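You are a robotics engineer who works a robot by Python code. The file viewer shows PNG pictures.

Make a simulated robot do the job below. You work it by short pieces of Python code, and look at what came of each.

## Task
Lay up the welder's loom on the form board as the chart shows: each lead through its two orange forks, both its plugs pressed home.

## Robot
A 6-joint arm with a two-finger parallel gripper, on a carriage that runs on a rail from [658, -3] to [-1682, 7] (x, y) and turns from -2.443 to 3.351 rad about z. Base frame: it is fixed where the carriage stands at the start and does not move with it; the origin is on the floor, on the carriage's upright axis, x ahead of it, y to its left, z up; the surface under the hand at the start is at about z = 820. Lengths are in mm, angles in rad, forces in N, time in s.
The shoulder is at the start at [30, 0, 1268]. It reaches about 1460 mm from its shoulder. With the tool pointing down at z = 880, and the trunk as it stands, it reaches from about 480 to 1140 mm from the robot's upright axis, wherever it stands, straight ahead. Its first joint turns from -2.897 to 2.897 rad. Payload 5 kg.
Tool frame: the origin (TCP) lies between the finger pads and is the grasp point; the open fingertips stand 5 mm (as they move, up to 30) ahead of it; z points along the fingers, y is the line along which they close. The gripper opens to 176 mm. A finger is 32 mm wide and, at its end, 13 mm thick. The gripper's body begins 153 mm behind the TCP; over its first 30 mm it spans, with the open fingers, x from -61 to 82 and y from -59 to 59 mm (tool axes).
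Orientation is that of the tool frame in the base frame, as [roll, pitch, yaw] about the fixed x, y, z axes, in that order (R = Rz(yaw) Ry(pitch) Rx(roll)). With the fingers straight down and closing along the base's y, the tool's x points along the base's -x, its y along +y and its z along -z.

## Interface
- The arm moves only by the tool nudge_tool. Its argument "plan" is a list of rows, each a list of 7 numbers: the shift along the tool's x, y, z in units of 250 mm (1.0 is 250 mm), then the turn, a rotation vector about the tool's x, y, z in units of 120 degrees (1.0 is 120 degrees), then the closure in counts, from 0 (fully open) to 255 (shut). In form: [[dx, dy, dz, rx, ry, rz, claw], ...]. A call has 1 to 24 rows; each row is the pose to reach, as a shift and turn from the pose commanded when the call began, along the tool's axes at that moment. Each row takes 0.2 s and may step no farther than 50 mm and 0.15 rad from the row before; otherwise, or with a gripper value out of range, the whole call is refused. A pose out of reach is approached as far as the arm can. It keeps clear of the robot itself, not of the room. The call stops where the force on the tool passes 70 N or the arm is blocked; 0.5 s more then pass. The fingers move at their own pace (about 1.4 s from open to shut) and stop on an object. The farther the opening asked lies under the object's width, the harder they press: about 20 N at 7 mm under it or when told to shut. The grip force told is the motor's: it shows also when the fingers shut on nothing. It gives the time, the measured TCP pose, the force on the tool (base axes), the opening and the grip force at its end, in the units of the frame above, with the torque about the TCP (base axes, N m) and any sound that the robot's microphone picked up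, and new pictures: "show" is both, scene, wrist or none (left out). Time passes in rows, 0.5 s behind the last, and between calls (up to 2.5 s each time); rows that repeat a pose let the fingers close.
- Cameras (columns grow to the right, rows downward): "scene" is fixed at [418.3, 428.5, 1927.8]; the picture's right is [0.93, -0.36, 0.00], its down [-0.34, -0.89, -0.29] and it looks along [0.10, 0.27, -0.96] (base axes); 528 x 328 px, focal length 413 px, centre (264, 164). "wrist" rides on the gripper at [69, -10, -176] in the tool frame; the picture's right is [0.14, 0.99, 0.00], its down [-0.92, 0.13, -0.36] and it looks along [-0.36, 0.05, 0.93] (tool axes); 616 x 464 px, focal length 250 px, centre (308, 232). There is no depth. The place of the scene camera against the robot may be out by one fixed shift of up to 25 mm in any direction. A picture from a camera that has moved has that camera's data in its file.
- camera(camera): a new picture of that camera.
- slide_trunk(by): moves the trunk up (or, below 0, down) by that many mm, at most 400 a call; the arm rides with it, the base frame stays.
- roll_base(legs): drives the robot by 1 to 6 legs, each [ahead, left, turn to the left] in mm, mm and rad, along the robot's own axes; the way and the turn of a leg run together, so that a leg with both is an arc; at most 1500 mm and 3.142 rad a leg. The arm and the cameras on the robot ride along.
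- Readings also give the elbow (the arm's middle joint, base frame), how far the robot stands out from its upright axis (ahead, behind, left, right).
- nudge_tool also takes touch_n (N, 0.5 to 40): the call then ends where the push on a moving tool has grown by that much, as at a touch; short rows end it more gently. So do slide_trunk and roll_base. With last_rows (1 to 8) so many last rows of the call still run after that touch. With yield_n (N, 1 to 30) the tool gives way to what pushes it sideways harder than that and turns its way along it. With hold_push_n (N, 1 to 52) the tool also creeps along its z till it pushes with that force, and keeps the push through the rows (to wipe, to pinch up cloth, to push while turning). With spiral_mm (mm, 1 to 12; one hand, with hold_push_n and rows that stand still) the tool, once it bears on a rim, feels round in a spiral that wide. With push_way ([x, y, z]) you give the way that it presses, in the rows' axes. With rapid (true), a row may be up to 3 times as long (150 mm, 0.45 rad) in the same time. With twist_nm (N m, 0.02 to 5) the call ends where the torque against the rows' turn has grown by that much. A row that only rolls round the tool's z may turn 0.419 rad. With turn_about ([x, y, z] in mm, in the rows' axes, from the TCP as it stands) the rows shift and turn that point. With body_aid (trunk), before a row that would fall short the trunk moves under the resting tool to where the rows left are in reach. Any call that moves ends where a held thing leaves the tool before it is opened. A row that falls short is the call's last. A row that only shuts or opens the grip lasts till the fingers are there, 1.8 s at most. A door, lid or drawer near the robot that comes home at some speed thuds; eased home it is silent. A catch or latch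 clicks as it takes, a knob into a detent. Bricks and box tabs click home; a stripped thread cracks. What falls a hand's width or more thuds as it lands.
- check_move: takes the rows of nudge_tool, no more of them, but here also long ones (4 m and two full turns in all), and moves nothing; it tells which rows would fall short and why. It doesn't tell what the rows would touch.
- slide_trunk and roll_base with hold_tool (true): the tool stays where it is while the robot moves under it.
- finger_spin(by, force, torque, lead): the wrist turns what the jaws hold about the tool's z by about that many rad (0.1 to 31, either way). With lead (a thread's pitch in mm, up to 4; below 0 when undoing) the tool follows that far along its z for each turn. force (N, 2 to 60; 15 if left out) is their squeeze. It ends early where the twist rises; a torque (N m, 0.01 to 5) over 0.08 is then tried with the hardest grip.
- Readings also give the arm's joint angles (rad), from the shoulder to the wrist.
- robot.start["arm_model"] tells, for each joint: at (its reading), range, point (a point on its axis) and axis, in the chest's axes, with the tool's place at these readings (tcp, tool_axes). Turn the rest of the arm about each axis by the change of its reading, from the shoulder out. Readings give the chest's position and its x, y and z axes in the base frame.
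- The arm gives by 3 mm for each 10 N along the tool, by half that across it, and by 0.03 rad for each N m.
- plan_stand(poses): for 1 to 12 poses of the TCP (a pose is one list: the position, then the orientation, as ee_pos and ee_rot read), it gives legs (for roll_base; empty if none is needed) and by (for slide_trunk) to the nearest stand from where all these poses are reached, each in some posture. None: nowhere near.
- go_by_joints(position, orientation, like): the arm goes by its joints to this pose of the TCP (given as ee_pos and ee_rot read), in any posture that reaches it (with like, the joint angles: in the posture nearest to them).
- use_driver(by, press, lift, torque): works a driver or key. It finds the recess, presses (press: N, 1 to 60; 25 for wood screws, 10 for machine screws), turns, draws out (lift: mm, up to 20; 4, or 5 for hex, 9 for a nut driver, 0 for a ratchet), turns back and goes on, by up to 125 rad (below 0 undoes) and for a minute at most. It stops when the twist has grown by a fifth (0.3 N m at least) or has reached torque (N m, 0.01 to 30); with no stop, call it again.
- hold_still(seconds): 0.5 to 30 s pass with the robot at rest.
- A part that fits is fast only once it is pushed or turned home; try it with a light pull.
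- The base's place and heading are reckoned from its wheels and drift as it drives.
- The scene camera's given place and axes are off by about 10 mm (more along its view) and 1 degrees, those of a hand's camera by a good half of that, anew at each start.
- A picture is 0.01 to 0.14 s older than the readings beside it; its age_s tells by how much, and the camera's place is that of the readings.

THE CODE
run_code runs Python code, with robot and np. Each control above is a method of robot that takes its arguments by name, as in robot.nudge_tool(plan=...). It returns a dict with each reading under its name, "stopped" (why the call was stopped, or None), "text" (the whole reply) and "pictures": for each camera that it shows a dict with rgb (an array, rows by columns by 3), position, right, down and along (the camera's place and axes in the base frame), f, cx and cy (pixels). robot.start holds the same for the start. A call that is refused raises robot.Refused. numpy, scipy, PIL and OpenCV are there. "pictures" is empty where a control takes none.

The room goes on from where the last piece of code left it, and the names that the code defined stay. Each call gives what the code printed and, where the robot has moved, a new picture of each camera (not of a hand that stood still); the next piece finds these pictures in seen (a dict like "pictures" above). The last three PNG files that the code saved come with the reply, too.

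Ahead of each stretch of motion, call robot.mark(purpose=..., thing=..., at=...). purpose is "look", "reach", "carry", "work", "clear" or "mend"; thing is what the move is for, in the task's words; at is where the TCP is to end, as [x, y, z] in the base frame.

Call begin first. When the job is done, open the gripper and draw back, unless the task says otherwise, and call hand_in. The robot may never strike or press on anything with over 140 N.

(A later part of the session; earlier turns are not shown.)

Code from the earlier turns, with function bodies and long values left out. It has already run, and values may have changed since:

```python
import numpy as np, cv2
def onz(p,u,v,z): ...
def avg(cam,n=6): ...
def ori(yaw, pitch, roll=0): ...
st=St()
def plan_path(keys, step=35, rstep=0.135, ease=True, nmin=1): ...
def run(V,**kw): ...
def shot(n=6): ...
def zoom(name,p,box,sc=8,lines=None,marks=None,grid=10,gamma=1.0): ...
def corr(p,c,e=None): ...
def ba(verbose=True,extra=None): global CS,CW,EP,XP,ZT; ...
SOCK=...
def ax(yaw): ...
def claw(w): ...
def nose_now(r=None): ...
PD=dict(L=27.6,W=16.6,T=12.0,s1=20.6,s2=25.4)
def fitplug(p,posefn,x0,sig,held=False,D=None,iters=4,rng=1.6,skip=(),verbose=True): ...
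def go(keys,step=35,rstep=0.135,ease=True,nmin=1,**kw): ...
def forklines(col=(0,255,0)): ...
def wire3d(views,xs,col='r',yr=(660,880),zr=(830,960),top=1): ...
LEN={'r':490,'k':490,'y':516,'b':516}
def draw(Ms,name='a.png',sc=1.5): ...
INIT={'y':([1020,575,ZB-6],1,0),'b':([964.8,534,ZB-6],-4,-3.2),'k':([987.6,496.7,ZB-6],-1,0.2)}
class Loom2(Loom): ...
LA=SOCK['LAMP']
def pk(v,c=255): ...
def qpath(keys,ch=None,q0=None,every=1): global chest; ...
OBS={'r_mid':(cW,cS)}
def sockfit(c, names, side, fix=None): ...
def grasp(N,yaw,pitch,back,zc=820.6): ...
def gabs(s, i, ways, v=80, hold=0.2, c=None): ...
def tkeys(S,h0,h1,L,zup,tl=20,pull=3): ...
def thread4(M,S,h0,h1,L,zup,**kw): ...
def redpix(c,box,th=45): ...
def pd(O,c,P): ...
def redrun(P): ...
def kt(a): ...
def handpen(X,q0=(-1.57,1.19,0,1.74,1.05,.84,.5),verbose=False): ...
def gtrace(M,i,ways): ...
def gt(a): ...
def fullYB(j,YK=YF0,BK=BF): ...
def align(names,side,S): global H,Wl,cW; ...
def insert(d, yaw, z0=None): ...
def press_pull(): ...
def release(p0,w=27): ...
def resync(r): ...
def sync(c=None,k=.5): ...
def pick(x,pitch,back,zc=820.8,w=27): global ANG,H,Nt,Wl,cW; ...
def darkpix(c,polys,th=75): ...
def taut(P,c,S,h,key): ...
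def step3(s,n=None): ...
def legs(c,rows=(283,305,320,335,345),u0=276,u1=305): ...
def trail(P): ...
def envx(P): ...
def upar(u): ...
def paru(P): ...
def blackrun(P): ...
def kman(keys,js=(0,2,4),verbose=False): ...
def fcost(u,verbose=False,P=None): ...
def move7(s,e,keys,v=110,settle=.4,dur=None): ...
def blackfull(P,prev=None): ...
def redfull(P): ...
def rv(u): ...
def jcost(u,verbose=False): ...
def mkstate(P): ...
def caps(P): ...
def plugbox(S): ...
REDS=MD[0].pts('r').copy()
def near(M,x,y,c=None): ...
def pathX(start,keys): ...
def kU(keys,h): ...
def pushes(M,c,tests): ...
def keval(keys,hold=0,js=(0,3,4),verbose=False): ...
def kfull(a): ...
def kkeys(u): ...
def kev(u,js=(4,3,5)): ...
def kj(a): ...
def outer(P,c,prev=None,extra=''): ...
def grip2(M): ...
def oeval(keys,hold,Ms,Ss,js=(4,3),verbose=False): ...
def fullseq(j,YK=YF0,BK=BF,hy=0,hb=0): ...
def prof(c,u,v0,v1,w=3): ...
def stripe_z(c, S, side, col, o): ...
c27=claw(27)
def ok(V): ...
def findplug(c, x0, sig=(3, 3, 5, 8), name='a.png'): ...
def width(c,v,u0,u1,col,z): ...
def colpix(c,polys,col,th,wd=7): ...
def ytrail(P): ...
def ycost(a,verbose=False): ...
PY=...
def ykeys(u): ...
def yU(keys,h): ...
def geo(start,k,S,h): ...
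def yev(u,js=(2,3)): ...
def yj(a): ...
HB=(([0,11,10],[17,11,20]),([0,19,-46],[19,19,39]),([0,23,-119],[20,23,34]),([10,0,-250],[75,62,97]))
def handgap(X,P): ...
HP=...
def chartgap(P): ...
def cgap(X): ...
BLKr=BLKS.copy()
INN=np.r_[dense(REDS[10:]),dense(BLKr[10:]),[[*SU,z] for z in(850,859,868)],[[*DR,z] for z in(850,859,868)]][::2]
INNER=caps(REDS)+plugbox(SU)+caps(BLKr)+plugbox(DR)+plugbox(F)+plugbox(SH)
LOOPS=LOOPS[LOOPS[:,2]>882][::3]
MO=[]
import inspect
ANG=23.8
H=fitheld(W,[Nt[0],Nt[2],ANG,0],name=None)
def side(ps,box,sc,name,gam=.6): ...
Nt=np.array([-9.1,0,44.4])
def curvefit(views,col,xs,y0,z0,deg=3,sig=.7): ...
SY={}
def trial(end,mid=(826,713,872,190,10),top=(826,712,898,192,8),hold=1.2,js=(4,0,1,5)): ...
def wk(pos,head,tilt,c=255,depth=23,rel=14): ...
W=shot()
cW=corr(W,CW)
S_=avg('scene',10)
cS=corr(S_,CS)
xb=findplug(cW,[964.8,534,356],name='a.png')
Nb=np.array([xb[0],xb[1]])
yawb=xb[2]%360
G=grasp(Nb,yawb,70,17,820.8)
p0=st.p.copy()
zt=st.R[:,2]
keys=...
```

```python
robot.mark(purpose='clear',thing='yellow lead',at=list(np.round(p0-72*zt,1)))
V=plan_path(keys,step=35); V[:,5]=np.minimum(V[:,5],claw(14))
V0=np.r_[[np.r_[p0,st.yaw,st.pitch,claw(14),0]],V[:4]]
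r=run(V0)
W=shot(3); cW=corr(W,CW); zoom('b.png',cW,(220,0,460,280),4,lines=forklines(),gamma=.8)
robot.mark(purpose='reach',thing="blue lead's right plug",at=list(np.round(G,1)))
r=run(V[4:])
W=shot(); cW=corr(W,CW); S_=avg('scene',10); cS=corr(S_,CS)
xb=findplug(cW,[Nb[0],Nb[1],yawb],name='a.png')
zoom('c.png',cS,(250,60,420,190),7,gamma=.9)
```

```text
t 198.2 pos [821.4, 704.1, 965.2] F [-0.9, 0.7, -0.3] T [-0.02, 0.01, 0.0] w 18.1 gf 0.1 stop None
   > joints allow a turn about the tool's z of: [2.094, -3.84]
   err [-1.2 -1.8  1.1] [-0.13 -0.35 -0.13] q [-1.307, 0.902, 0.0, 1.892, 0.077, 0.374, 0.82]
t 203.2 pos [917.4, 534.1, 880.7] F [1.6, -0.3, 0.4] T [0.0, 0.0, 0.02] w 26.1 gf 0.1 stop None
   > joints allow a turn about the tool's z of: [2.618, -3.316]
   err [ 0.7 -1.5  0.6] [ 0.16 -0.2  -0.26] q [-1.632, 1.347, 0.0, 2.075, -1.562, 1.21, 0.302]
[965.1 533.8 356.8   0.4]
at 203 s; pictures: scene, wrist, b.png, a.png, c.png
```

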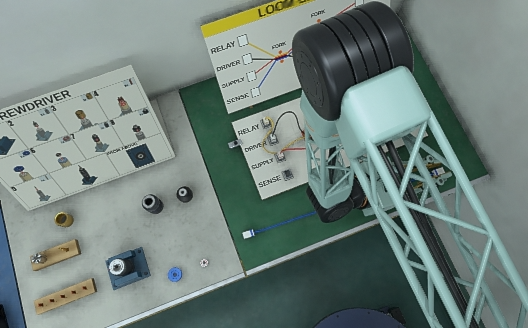

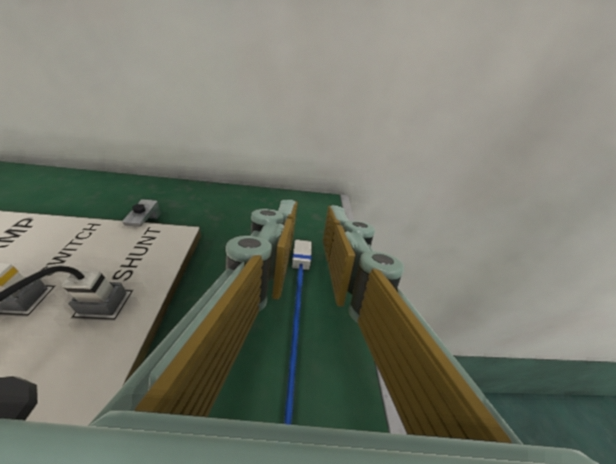

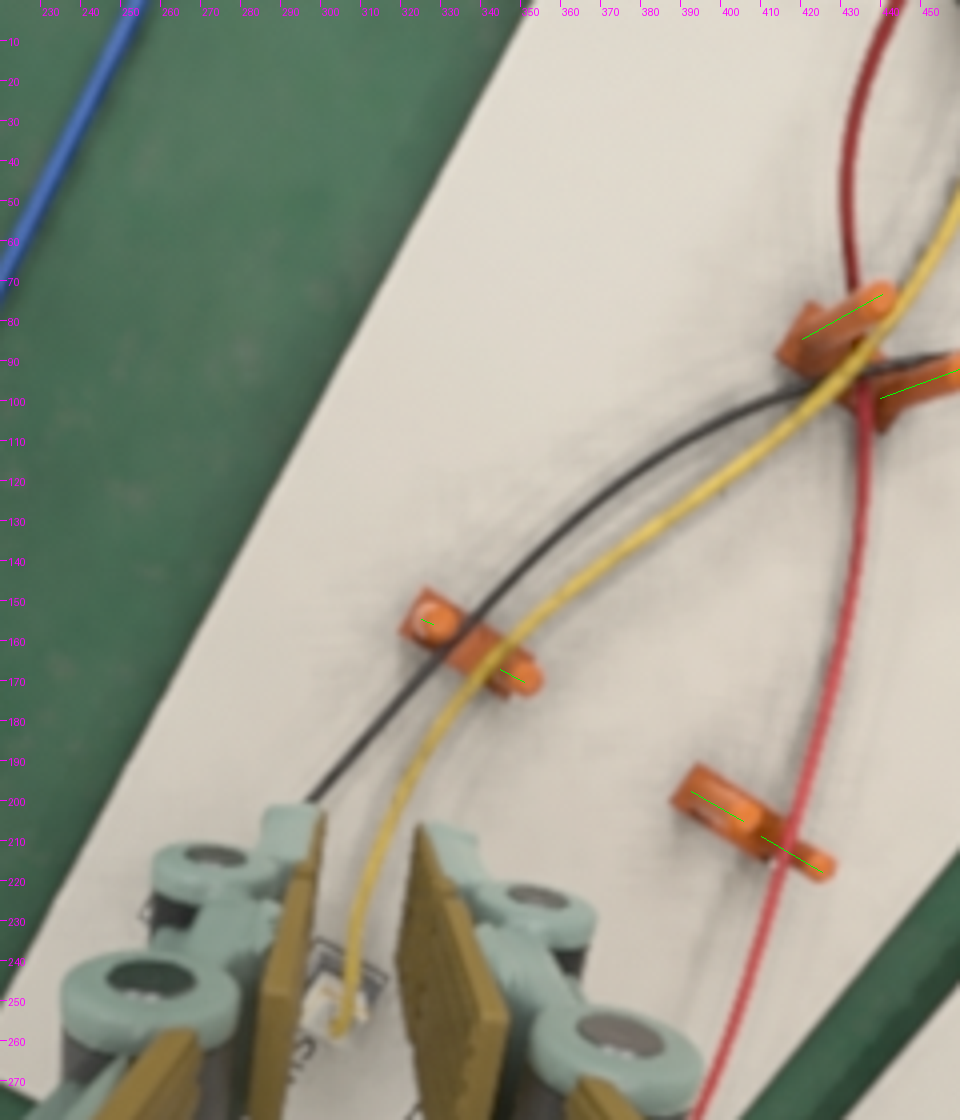

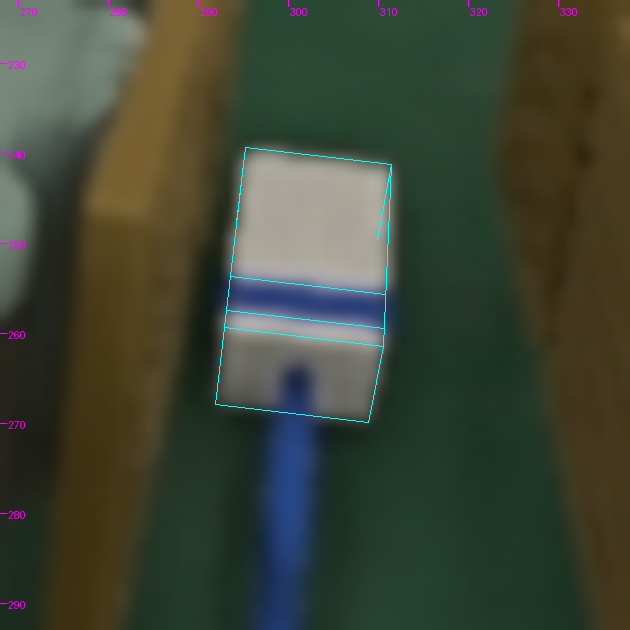

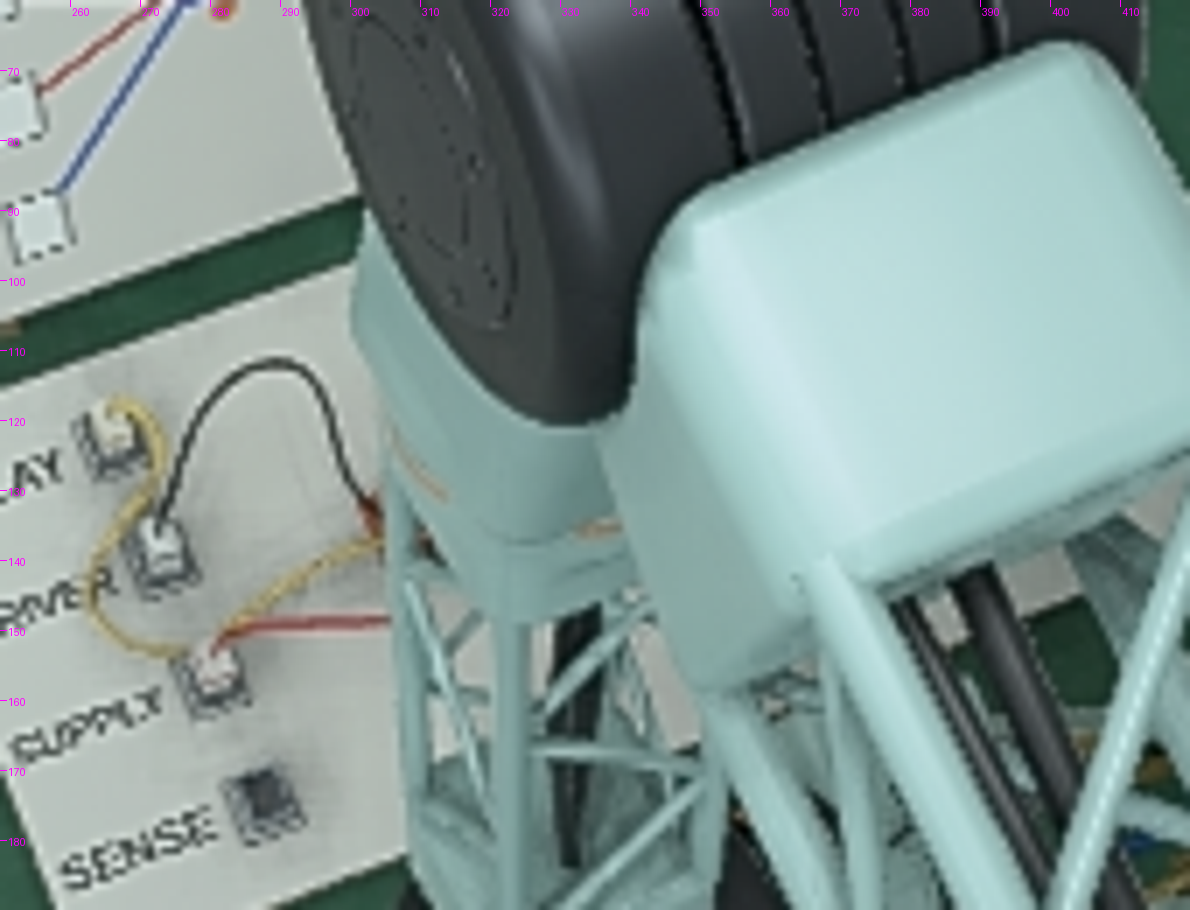

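```python
pick(xb,70,17.2,820.6); print(Nt,ANG,st.last['width'])
```

```text
t 204.5 pos [925.1, 535.2, 847.4] F [0.5, -0.8, 0.0] T [0.0, 0.0, 0.02] w 26.1 gf 0.1 stop None
   > joints allow a turn about the tool's z of: [2.618, -3.316]
   err [ 0.6 -1.6  1.5] [ 0.04 -0.19 -0.08] q [-1.618, 1.4, 0.0, 2.032, -1.583, 1.213, 0.309]
t 205.6 pos [924.8, 535.2, 847.5] F [0.8, -0.4, 0.1] T [0.0, 0.01, 0.01] w 15.8 gf 19.6 stop None
   > mean force: [-0.11, -0.14, 0.08]
   > joints allow a turn about the tool's z of: [2.618, -3.316]
   err [ 0.3 -1.6  1.6] [ 0.06 -0.19 -0.14] q [-1.618, 1.4, 0.0, 2.033, -1.583, 1.213, 0.311]
[-10.7  44.4  19.5   0. ]
held [-9.4 45.  19.2 -0. ]
[-10.02197837   0.          44.66329854] 19.370828182681876
[-10.02197837   0.          44.66329854] 19.370828182681876 15.8
at 206 s; pictures: scene, wrist, b.png
```

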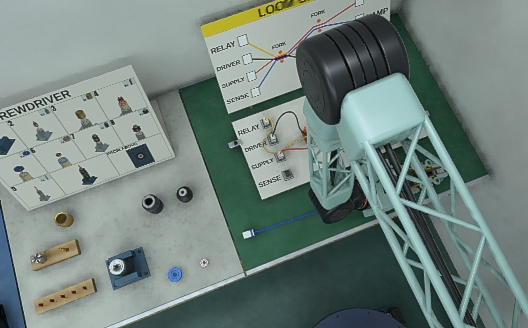

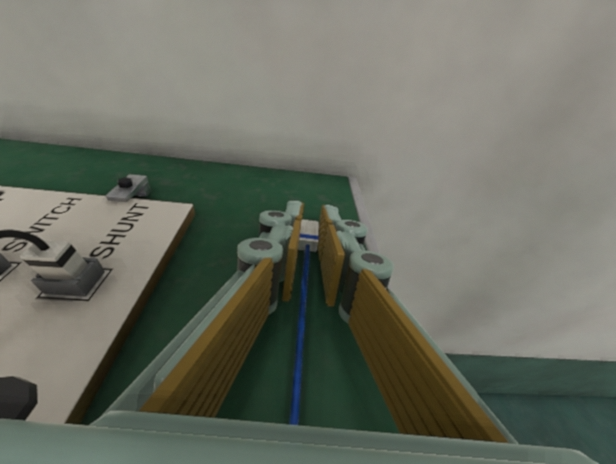

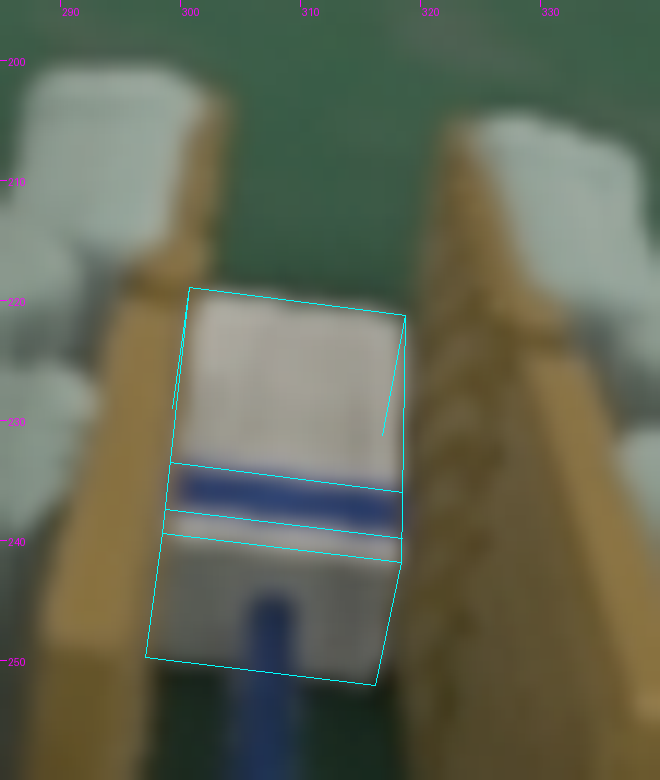

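```python
print(INNER[:400]); print(len(INNER)); print(INIT); print(PY[4]); print(len(PY)); print(INN.shape, LOOPS.shape)
import os,time; print(os.cpu_count())
```

```text
<geom type="capsule" fromto="0.8804012987400485 0.8385163904212791 0.8749528359177221 0.860010538086006 0.8349421168513762 0.8854503943228342" size="0.002" contype="2" conaffinity="1"/><geom type="capsule" fromto="0.860010538086006 0.8349421168513762 0.8854503943228342 0.837350409263025 0.8302748158259102 0.887319123017771" size="0.002" contype="2" conaffinity="1"/><geom type="capsule" fromto="0.8
8358
{'y': ([1022.2, 575.7, 823.6], 0.5, 0.1), 'b': ([964.8, 534, 823.6], -4, -3.2), 'k': ([987.6, 496.7, 823.6], -1, 0.2)}
{'Lg': 98.0, 'ky': 18.0, 'eta': 0.0, 'mu': 1.034901638970265, 'GJ': 1.6, 'ey': 0.27338760105844, 'endk': 2.620652899349149, 'tau': 1.8, 'L': 496.17580023398483, 'ty': 100.0, 'stub': 15.976443253766394, 'mplug': 0.01, 'mup': 0.44051392635571945, 'n': 20, 'mp': 0.003}
6
(603, 3) (290, 3)
2
at 206 s; pictures: none, as the robot has not moved
```

```python
Nt=np.array([-9.3,0,44.4]); ANG=19.3; NtB,ANGB=Nt.copy(),ANG
M=MO[4]; M.restore(SY[4]); p=M.gpos(2); gabs(M,2,[[p[0],p[1]-2,max(p[2],895),178,8],[826,715,898,194,8],[828,715.5,868,193,14],[831,720.5,850,192,21]],v=90,hold=2.5); M.wait(3); YELr=M.pts().copy(); print(M.all()); print(YELr.round().T)
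cap=lambda P,r:''.join(f'<geom type="capsule" fromto="{" ".join(f"{v/1000:.5f}" for v in np.r_[a,b])}" size="{r}" contype="2" conaffinity="1"/>' for a,b in zip(P[:-1],P[1:]))
plugbox=lambda S_:f'<geom type="box" pos="{S_[0]/1000} {S_[1]/1000} .846" size=".006 .008 .014" contype="2" conaffinity="1"/>'
print(INNER[INNER.find('box')-15:INNER.find('box')+140] if 'box' in INNER else 'no boxes', INNER.count('box'))
INNER3=INNER+cap(YELr,.0022)+plugbox(SOCK['SWITCH'])+plugbox(SOCK['RELAY'])
def denser(P,k=6): return np.concatenate([np.linspace(a,b,k,endpoint=False) for a,b in zip(P[:-1],P[1:])])
INN3=np.r_[INN,denser(YELr)]
def blue0(P,KB):
    LEN['b']=P['L']+26; M=Loom2(['b'],dict(P,extra=INNER3)); N,yaw,ly=INIT['b']; M.lay(N,yaw,ly)
    M.move(0,KB+[[*LA,831,0,90]],dur=4.5,settle=2.5); return M
KB=[[960,534,850,357-360,1],[935,555,918,0,12],[912,640,962,0,42],[886,760,935,0,78],[*LA,880,0,90],[*LA,853,0,90]]
t=time.time(); MB={j:blue0(PY[j],KB) for j in (4,0,3)}; print(time.time()-t)
for j,M in MB.items(): print(j,np.round(M.plugB(),1))
draw([dict(r=REDS,k=BLKr,y=YELr,b=M.pts()) for M in MB.values()],sc=.95)
```

```text
y:843/847[565, 833, 894]
[[883. 861. 839. 818. 797. 776. 754. 732. 710. 689. 666. 643. 620. 598. 575. 553. 538. 539. 548. 558. 565. 560.]
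 [729. 726. 721. 717. 714. 715. 719. 727. 736. 744. 750. 751. 748. 745. 743. 749. 766. 784. 799. 813. 833. 845.]
 [875. 881. 874. 865. 854. 845. 839. 837. 839. 842. 846. 847. 845. 839. 834. 832. 838. 852. 869. 884. 894. 875.]]
"/><geom type="box" pos="0.5614 0.7315 0.845" size="0.006 0.0083 0.014" contype="2" conaffinity="1"/><geom type="capsule" fromto="0.5614 0.7315 0.859 0.561 4
6.07140588760376
4 [410.9 563.  824.2 200.2  -1.2]
0 [413.3 561.9 824.8 200.9  -2.5]
3 [414.2 562.7 825.  200.7  -2.9]
at 206 s; pictures: a.png
```

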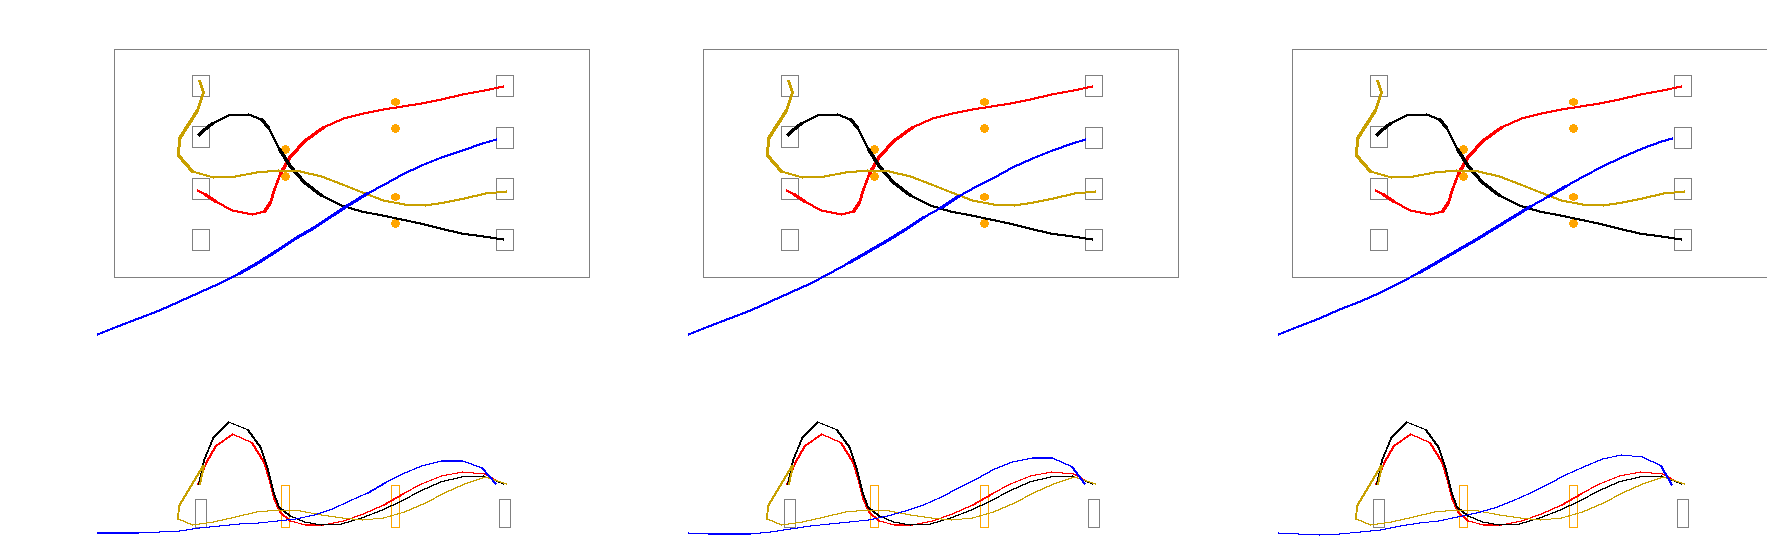

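```python
n0=st.p+st.R@Nt; print(n0)
KB=[[n0[0]-5,n0[1],850,357,1],[935,555,918,359,12],[912,640,962,360,42],[886,760,935,360,78],[879.3,785.8,880,360,90],[879.3,785.8,853,360,90]]
X,T=pathX([*n0,357,0],KB); print('handgap',handgap(X,INN3),'chart',cgap(X))
V=plan_path([pk(k) for k in KB],step=36); print(len(V),ok(V))
if handgap(X,INN3)>5 and cgap(X)>20:
    robot.mark(purpose='carry',thing="blue lead's right plug, to the LAMP socket",at=list(np.round(pk(KB[-1])[0],1)))
    r=run(V)
    d=align(['LAMP','SWITCH','FAN'],1,SOCK['LAMP']); print(d,H); print(sockfit(cW,['LAMP'],1,fix=(11.7,13.6)))
    S_=avg('scene',10); cS=corr(S_,CS); zoom('c.png',cS,(220,60,440,250),5,gamma=.9)
```

```text
[963.0249863  534.65512564 821.9708505 ]
handgap 34.96555684495945 chart 82.14393251601298
16 True
t 209.7 pos [902.3, 783.2, 892.8] F [0.4, -0.1, 0.5] T [0.07, 0.02, -0.01] w 15.8 gf 20.2 stop None
   > joints allow a turn about the tool's z of: [5.411, -0.524]
   err [-0.5 -2.6  1. ] [ 0.03 -0.34 -0.07] q [-1.133, 1.124, 0.0, 1.513, 0.468, 0.709, -2.407]
held [-9.3 46.3 20.  -0. ]
nose [878.9 783.  852.4] cmd [879.3 785.8 853. ] sock (array([-1.21, -0.14, 11.22, 13.36]), np.float64(-10.4)) socket-nose [1.5 2. ]
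[1.51890552 1.98012304] [-9.31266938 46.32484787 20.01852406 -0.00001335]
(array([-1.41,  4.39, 10.95, 12.45]), np.float64(-8.9))
at 210 s; pictures: scene, wrist, a.png, c.png
```

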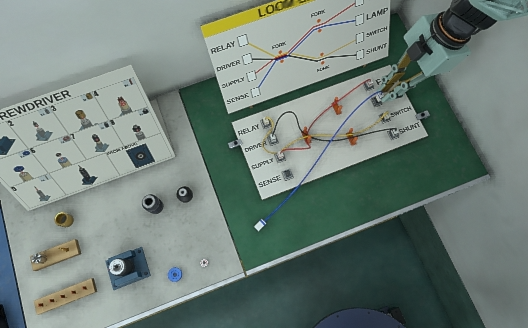

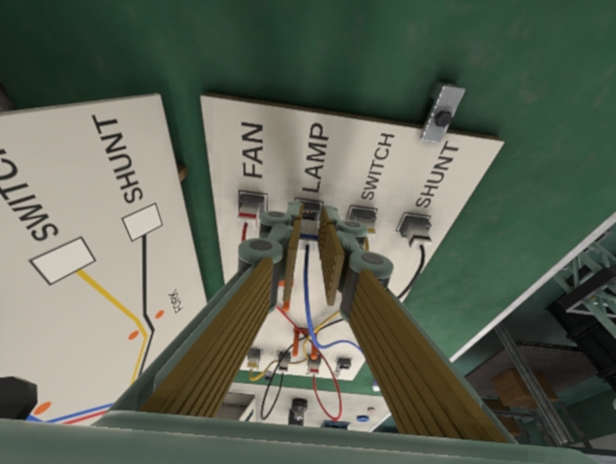

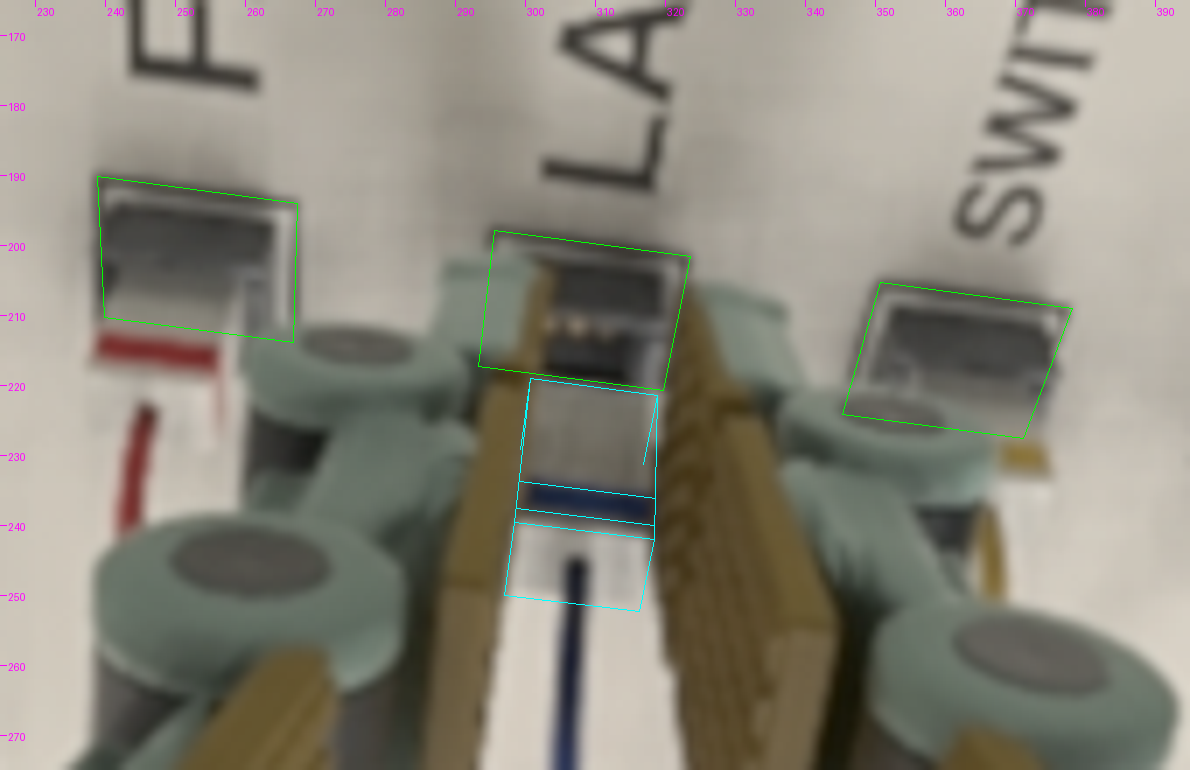

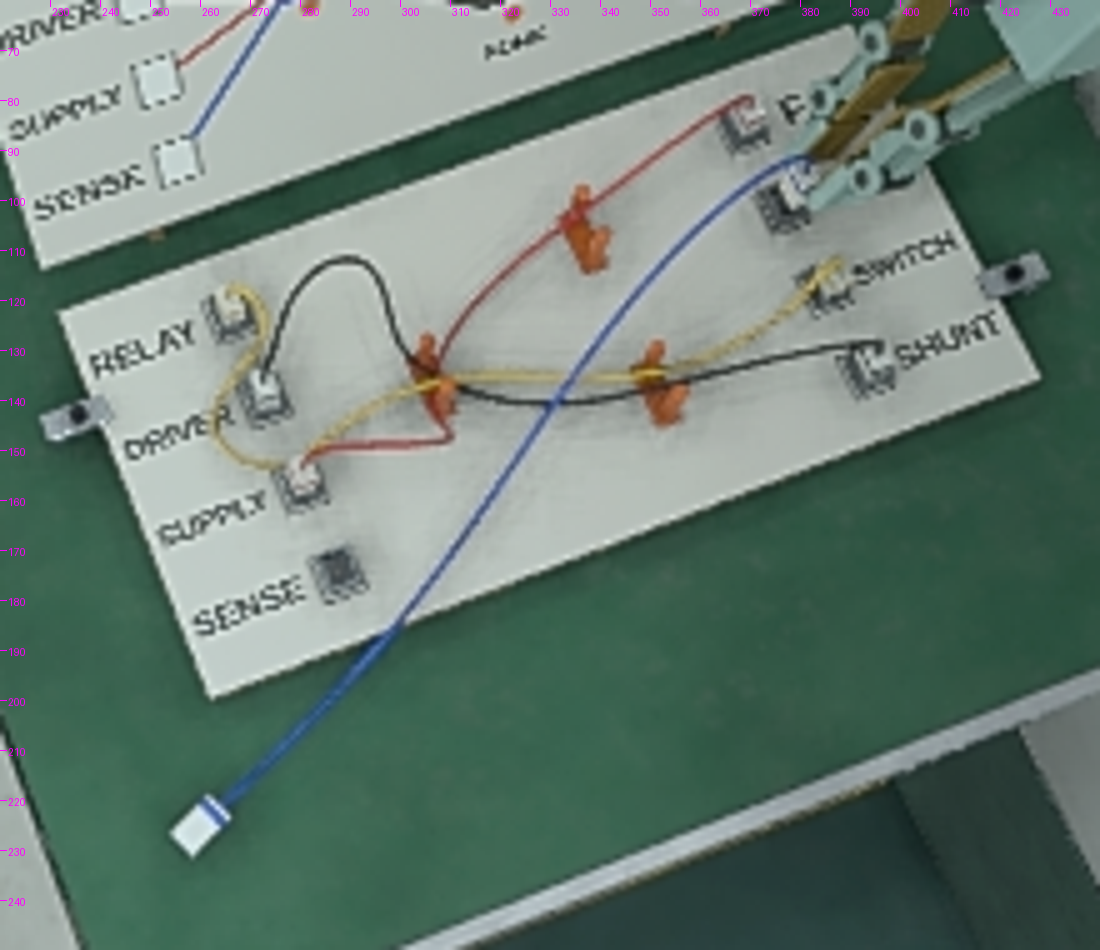

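```python
robot.mark(purpose='work',thing="blue lead's right plug, pressed home in LAMP",at=[903.3,785.5,873.0])
r,x,y,dz=insert(np.array([0.7,1.8]),360)
print(r['force'],nose_now())
if nose_now()[2]<839.5 and abs(r['force'][0])<3.5 and abs(r['force'][1])<3.5:
    sn,r=press_pull(); print('snap',sn)
W=shot(); cW=corr(W,CW); o=sockfit(cW,['LAMP','SWITCH','FAN'],1,fix=(11.7,13.6)); print(o)
print('stripe z blue',stripe_z(cW,SOCK['LAMP'],1,'b',o[0]),'red',stripe_z(cW,SOCK['FAN'],1,'r',o[0]),'yellow',stripe_z(cW,SOCK['SWITCH'],1,'y',o[0]))
zoom('a.png',cW,(225,165,395,275),7,gamma=.7)
```

```text
t 211.2 pos [903.8, 785.8, 877.6] F [-0.3, -1.1, 5.8] T [0.01, 0.15, 0.01] w 15.8 gf 19.5 stop None
   > joints allow a turn about the tool's z of: [5.411, -0.524]
   err [ 0.3 -1.8  3.2] [0.19 0.24 0.05] q [-1.129, 1.148, 0.0, 1.496, 0.485, 0.709, -2.428]
   nose [880.2 785.9 838.9]
[-0.3, -1.1, 5.8] [880.2 785.9 838.9]
t 213.2 pos [903.1, 785.2, 871.4] F [-2.6, 0.3, 3.5] T [0.09, 0.17, 0.04] w 15.8 gf 18.9 stop stopped in row 6: the force on the tool changed by as much as was asked; the commanded pose now lies on the row's line, as far along as the tool got
   > joints allow a turn about the tool's z of: [5.411, -0.524]
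   > heard: snap
   > stopped in row 6: the force on the tool changed by as much as was asked; the commanded pose now lies on the row's line, as far along as the tool got
   err [0. 0. 0.] [0.08 0.87 0.2 ] q [-1.126, 1.159, 0.0, 1.489, 0.496, 0.716, -2.44]
   nose [879.1 785.2 832.9]
t 214.0 pos [903.2, 786.0, 871.8] F [-2.3, 1.6, -2.7] T [0.07, -0.07, -0.02] w 15.8 gf 20.1 stop None
   > joints allow a turn about the tool's z of: [5.411, -0.524]
   err [ 0.1  0.8 -2.4] [ 0.47 -0.22  0.01] q [-1.131, 1.152, 0.0, 1.503, 0.489, 0.691, -2.431]
   nose [879.9 786.3 832.9]
snap True
(array([-1.19, -0.65, 11.09, 13.34]), np.float64(-8.5))
stripe z blue 832.3 red 835.9 yellow 834.5
at 214 s; pictures: scene, wrist, a.png
```

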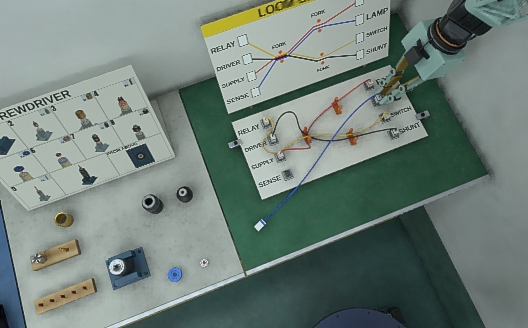

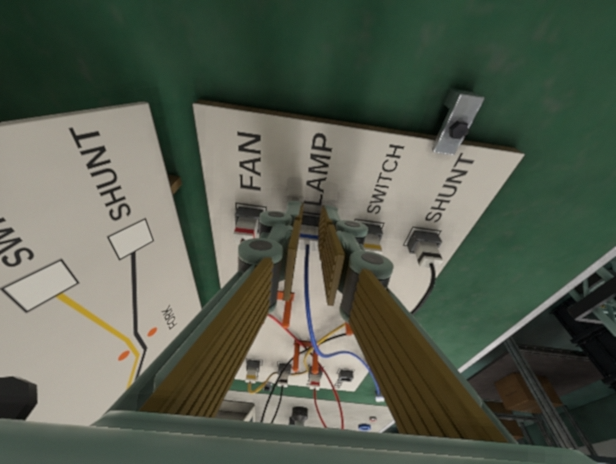

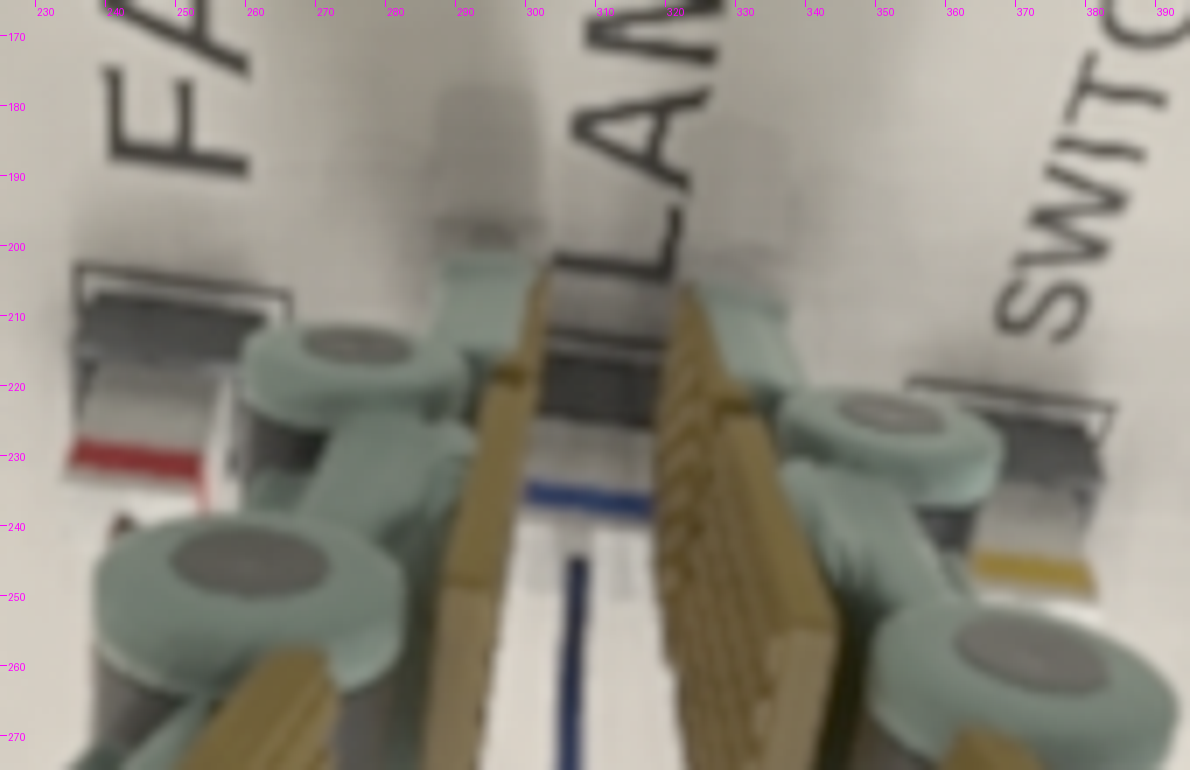

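```python
WF1=(cW,o)
S_=avg('scene',12); cS=corr(S_,CS)
print(onz(cS,(258.3,231.3),829.5) if False else '')
xl=findplug(cS,[421,574,212],sig=(3,3,8,2),name='a.png')
Nl=xl[:2]
def handpts_gap(p,R,P):
    Q=(P-p)@R; Q[:,1]=abs(Q[:,1]); return min(np.linalg.norm(np.maximum(abs(Q-c)-h,0),axis=1).min() for c,h in HB)
for yaw in (215,210,205,200,195,190,185):
    print(yaw,[round(handpts_gap(grasp(Nl,yaw,pt,19,820.8),ori(yaw,pt),INN3)) for pt in (66,63.5,60,57)])
print(HP.round())
```

```text
[429.4 571.2 204.3   5.4]
215 [0, 0, 0, 0]
210 [0, 0, 0, 0]
205 [0, 0, 0, 0]
200 [0, 0, 0, 0]
195 [17, 17, 17, 17]
190 [36, 36, 36, 36]
185 [54, 54, 54, 54]
[[ -16.  -22.   30.]
 [ -16.   22.   30.]
 [  16.  -22.   30.]
 [  16.   22.   30.]
 [ -19.  -38.  -10.]
 [ -19.  -40.  -85.]
 [ -19.  -46. -150.]
 [ -19.   38.  -10.]
 [ -19.   40.  -85.]
 [ -19.   46. -150.]
 [  19.  -38.  -10.]
 [  19.  -40.  -85.]
 [  19.  -46. -150.]
 [  19.   38.  -10.]
 [  19.   40.  -85.]
 [  19.   46. -150.]
 [ -61.  -62. -153.]
 [ -61.  -62. -260.]
 [ -61.   62. -153.]
 [ -61.   62. -260.]
 [  95.  -62. -153.]
 [  95.  -62. -260.]
 [  95.   62. -153.]
 [  95.   62. -260.]
 [   0.  -70. -400.]
 [   0.   70. -400.]
 [ -70.    0. -400.]
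 [  70.    0. -400.]]
at 214 s; pictures: a.png
```

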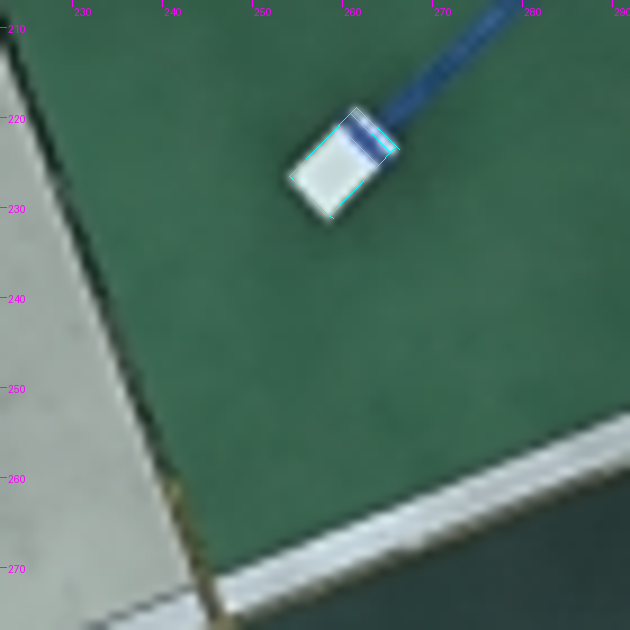

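```python
def gapV(V,P): return min(handpts_gap(v[:3],ori(v[3],v[4],v[6]),P) for v in V)
def chartV(V): return min(chartgap(v[:3]+HP@ori(v[3],v[4],v[6]).T) for v in V)
yawl=204.3; ctr=Nl-21*ax(yawl)[:2]; Nv=ctr+21*ax(195)[:2]   # the plug's nose once the fingers have squared it
G=grasp(Nv,195,63.5,19,820.8); print(G)
p0=np.array([903.3,786.0,872.3]); zt=st.R[:,2]
keys=[(p0-35*zt,360,-19.3,c27),(p0-75*zt+[0,0,8],358,-18,c27),([860,725,1005],330,0,c27),([705,635,1015],272,24,c27),([555,600,995],218,48,claw(30)),(G+[22,5,75],196,60,claw(30)),(G+[8,2,34],195,63.5,claw(30))]
sp=st.p.copy(); st.p=p0; V=plan_path(keys,step=38); st.p=sp
print(len(V),ok(V),gapV(V,INN3),chartV(V)); q=qpath(keys,every=3)
if ok(V) and gapV(V,INN3)>4 and chartV(V)>15:
    robot.mark(purpose='clear',thing="blue lead's right plug",at=list(np.round(p0-75*zt+[0,0,8],1)))
    r=release(p0,26); r=run(V[:3]); WF2=corr(shot(10),CW)
    robot.mark(purpose='reach',thing="blue lead's left plug",at=list(np.round(G,1)))
    r=run(V[3:]); W=shot(); cW=corr(W,CW); xl=findplug(cW,[Nl[0],Nl[1],yawl],name='a.png')
    o=sockfit(WF2,['LAMP','SWITCH','FAN','SHUNT'],1,fix=(11.7,13.6)); print(o)
    print('stripe z',[(n,stripe_z(WF2,SOCK[n],1,c,o[0])) for n,c in(('FAN','r'),('LAMP','b'),('SWITCH','y'),('SHUNT','k'))])
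    zoom('b.png',WF2,(240,190,420,290),7,gamma=.7)
```

```text
[465.63344206 584.3955523  848.50488418]
28 True 13.735771015012414 77.79983926011637
[[ 909.    786.    890.    360.    -19.      0.     -1.12    1.13    1.5     0.47    0.72   -2.41    0.  ]
 [ 916.    774.    977.    351.    -13.      0.     -1.14    0.98    1.62    0.38    0.64   -2.18    0.  ]
 [ 866.    730.   1004.    332.     -1.      0.     -1.26    0.87    1.83    0.05    0.44   -1.46    0.  ]
 [ 813.    692.   1010.    312.      8.      0.     -1.38    0.85    1.89   -0.24    0.51   -0.72    0.  ]
 [ 757.    658.   1014.    291.     16.      0.     -1.46    0.86    1.87   -0.21    0.68   -0.3     0.  ]
 [ 700.    633.   1015.    270.     25.      0.     -1.5     0.9     1.8    -0.05    0.87   -0.05    0.  ]
 [ 643.    618.   1012.    249.     34.      0.     -1.49    0.95    1.75    0.17    1.01    0.13    0.  ]
 [ 586.    606.   1002.    229.     43.      0.     -1.45    1.      1.77    0.44    1.07    0.23    0.  ]
 [ 529.    596.    978.    208.     52.      0.     -1.41    1.07    1.86    0.79    1.06    0.19    0.  ]
 [ 478.    587.    899.    195.     62.      0.     -1.39    1.24    1.89    1.11    1.09    0.01    0.  ]]
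t 215.0 pos [904.7, 787.8, 871.8] F [0.2, -1.2, -0.4] T [0.03, 0.01, 0.0] w 26.2 gf 0.0 stop None
   > joints allow a turn about the tool's z of: [5.411, -0.524]
   err [ 1.4  1.8 -0.5] [ 0.03 -0.11  0.1 ] q [-1.131, 1.157, 0.0, 1.491, 0.48, 0.702, -2.423]
t 216.4 pos [927.4, 784.8, 959.5] F [0.5, 0.1, 0.0] T [-0.04, -0.01, -0.03] w 27.2 gf 0.1 stop None
   > joints allow a turn about the tool's z of: [5.236, -0.698]
   err [ 1.3  0.8 -2.5] [ 0.14  0.   -0.3 ] q [-1.117, 1.033, 0.0, 1.543, 0.415, 0.724, -2.3]
t 219.6 pos [690.1, 631.1, 1012.9] F [0.7, -0.8, -0.2] T [-0.06, 0.06, -0.03] w 27.2 gf 0.0 stop None
   > joints allow a turn about the tool's z of: [2.967, -2.967]
t 222.5 pos [473.8, 587.3, 879.2] F [0.1, 0.3, 0.0] T [0.04, -0.02, 0.02] w 29.6 gf 0.2 stop None
   > joints allow a turn about the tool's z of: [2.967, -2.967]
   err [ 0.2  0.9 -3.3] [-0.22  0.16  0.15] q [-1.391, 1.285, 0.0, 1.857, 1.117, 1.112, 0.003]
[425.4 572.6 204.3   0. ]
(array([-2.62,  0.14, 11.06, 13.23]), np.float64(-8.9))
stripe z [('FAN', np.float64(836.6)), ('LAMP', np.float64(831.7)), ('SWITCH', np.float64(834.7)), ('SHUNT', np.float64(836.2))]
at 222 s; pictures: scene, wrist, a.png, b.png
```

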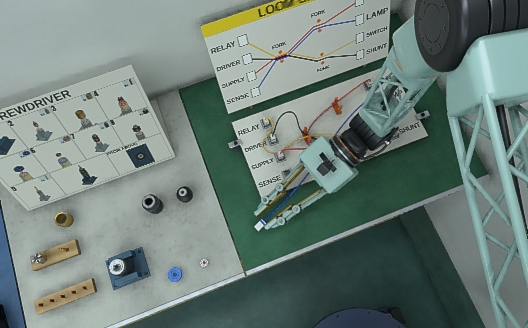

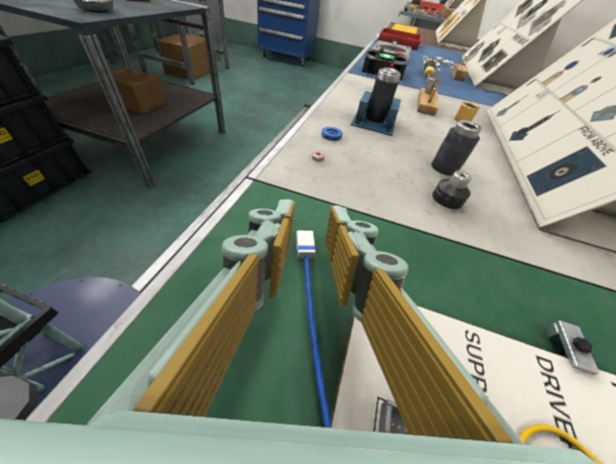

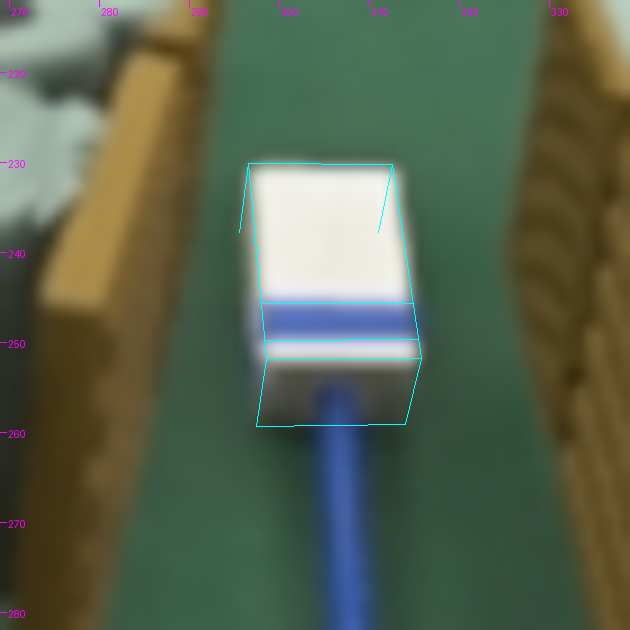

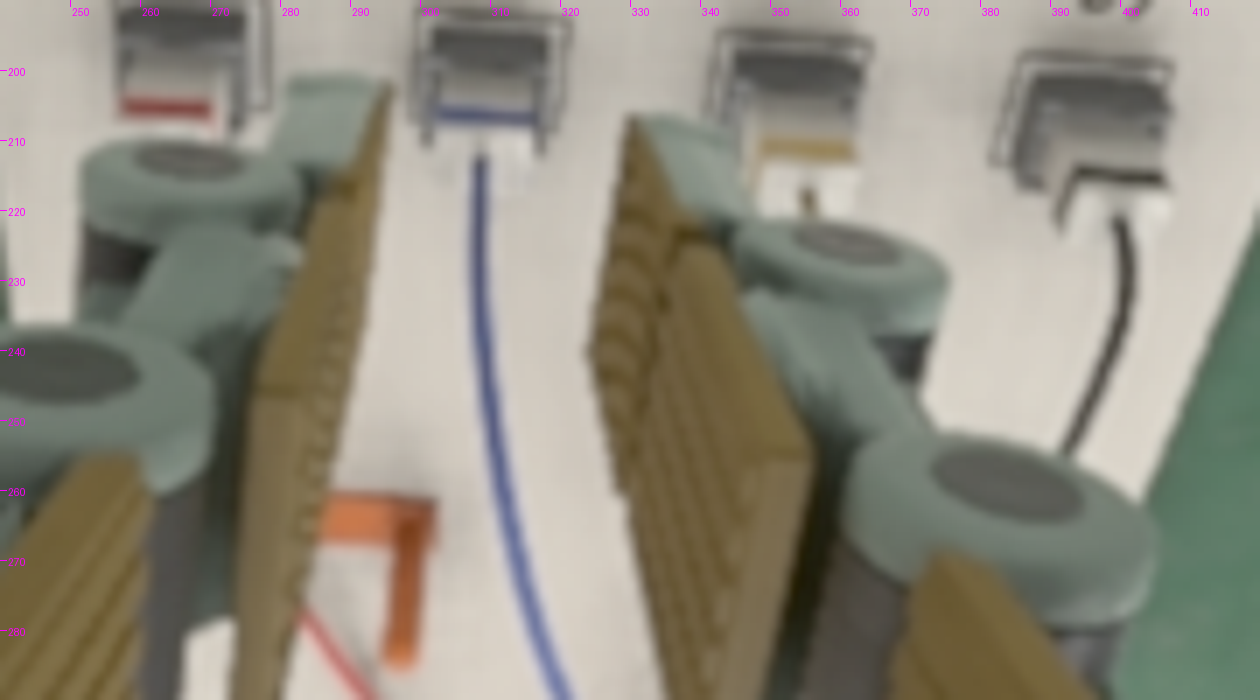

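```python
XL=xl.copy(); cWL=cW
print(type(OBS), list(OBS.keys()) if isinstance(OBS,dict) else len(OBS))
pics={k:v for k,v in globals().items() if isinstance(v,dict) and 'rgb' in v and 'position' in v}
for k,v in pics.items(): print(k,np.round(v['position']),v['rgb'].shape[:2],end=' | ')
print(); print(PD); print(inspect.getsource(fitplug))
```

```text
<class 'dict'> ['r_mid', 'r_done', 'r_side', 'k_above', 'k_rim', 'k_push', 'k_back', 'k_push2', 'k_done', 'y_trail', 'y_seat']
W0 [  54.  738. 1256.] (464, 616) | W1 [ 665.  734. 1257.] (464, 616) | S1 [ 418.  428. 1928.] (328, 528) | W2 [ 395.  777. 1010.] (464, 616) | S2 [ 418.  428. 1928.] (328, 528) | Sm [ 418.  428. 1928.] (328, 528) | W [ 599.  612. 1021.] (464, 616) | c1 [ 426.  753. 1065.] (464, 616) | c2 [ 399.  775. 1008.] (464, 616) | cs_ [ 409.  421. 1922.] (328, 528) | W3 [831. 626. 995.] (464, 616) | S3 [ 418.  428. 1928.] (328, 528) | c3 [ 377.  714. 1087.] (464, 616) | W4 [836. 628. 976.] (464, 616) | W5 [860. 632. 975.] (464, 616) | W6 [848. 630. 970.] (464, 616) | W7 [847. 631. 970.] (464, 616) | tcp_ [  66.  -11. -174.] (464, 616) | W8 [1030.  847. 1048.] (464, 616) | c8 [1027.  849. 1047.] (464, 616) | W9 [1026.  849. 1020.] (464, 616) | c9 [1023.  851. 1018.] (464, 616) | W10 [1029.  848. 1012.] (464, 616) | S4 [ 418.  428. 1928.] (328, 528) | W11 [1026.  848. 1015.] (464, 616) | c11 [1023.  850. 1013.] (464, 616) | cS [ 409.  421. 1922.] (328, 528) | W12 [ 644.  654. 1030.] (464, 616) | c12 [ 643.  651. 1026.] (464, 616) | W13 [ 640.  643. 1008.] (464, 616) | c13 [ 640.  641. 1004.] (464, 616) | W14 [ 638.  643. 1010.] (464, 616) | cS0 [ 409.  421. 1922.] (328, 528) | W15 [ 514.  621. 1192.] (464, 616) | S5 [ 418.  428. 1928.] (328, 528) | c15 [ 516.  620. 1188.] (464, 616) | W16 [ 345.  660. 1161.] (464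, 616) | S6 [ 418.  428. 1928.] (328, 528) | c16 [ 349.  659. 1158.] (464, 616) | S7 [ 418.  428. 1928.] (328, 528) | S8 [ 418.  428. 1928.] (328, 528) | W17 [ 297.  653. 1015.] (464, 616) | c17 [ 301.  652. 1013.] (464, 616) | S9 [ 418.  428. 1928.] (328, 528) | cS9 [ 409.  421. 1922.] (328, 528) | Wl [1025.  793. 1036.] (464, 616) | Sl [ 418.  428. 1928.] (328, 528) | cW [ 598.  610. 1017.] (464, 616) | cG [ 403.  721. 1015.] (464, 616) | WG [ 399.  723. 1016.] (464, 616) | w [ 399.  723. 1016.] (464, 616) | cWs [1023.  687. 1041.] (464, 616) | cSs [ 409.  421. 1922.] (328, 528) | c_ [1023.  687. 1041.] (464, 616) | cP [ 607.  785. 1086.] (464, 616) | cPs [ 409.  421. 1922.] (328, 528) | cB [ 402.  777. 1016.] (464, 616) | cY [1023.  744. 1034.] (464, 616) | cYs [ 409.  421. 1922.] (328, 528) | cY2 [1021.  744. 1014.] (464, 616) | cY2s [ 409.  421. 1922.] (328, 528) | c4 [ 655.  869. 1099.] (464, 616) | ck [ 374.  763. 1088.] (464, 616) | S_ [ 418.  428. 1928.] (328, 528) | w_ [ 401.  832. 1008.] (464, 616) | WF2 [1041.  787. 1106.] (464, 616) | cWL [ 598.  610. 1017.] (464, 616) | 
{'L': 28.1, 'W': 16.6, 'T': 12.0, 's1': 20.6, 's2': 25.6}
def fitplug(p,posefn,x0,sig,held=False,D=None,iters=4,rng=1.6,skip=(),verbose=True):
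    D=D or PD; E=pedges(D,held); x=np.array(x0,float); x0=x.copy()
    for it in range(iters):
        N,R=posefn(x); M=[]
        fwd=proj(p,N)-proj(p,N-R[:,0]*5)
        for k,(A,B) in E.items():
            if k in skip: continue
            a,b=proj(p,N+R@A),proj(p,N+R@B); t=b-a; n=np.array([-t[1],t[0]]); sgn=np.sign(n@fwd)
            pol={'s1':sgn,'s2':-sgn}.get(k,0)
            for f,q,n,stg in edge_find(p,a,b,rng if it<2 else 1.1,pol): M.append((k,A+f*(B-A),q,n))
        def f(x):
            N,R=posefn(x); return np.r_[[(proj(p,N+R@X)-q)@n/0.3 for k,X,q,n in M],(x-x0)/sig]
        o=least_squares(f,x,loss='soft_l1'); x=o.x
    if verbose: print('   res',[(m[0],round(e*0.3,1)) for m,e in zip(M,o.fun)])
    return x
at 222 s; pictures: none, as the robot has not moved
```

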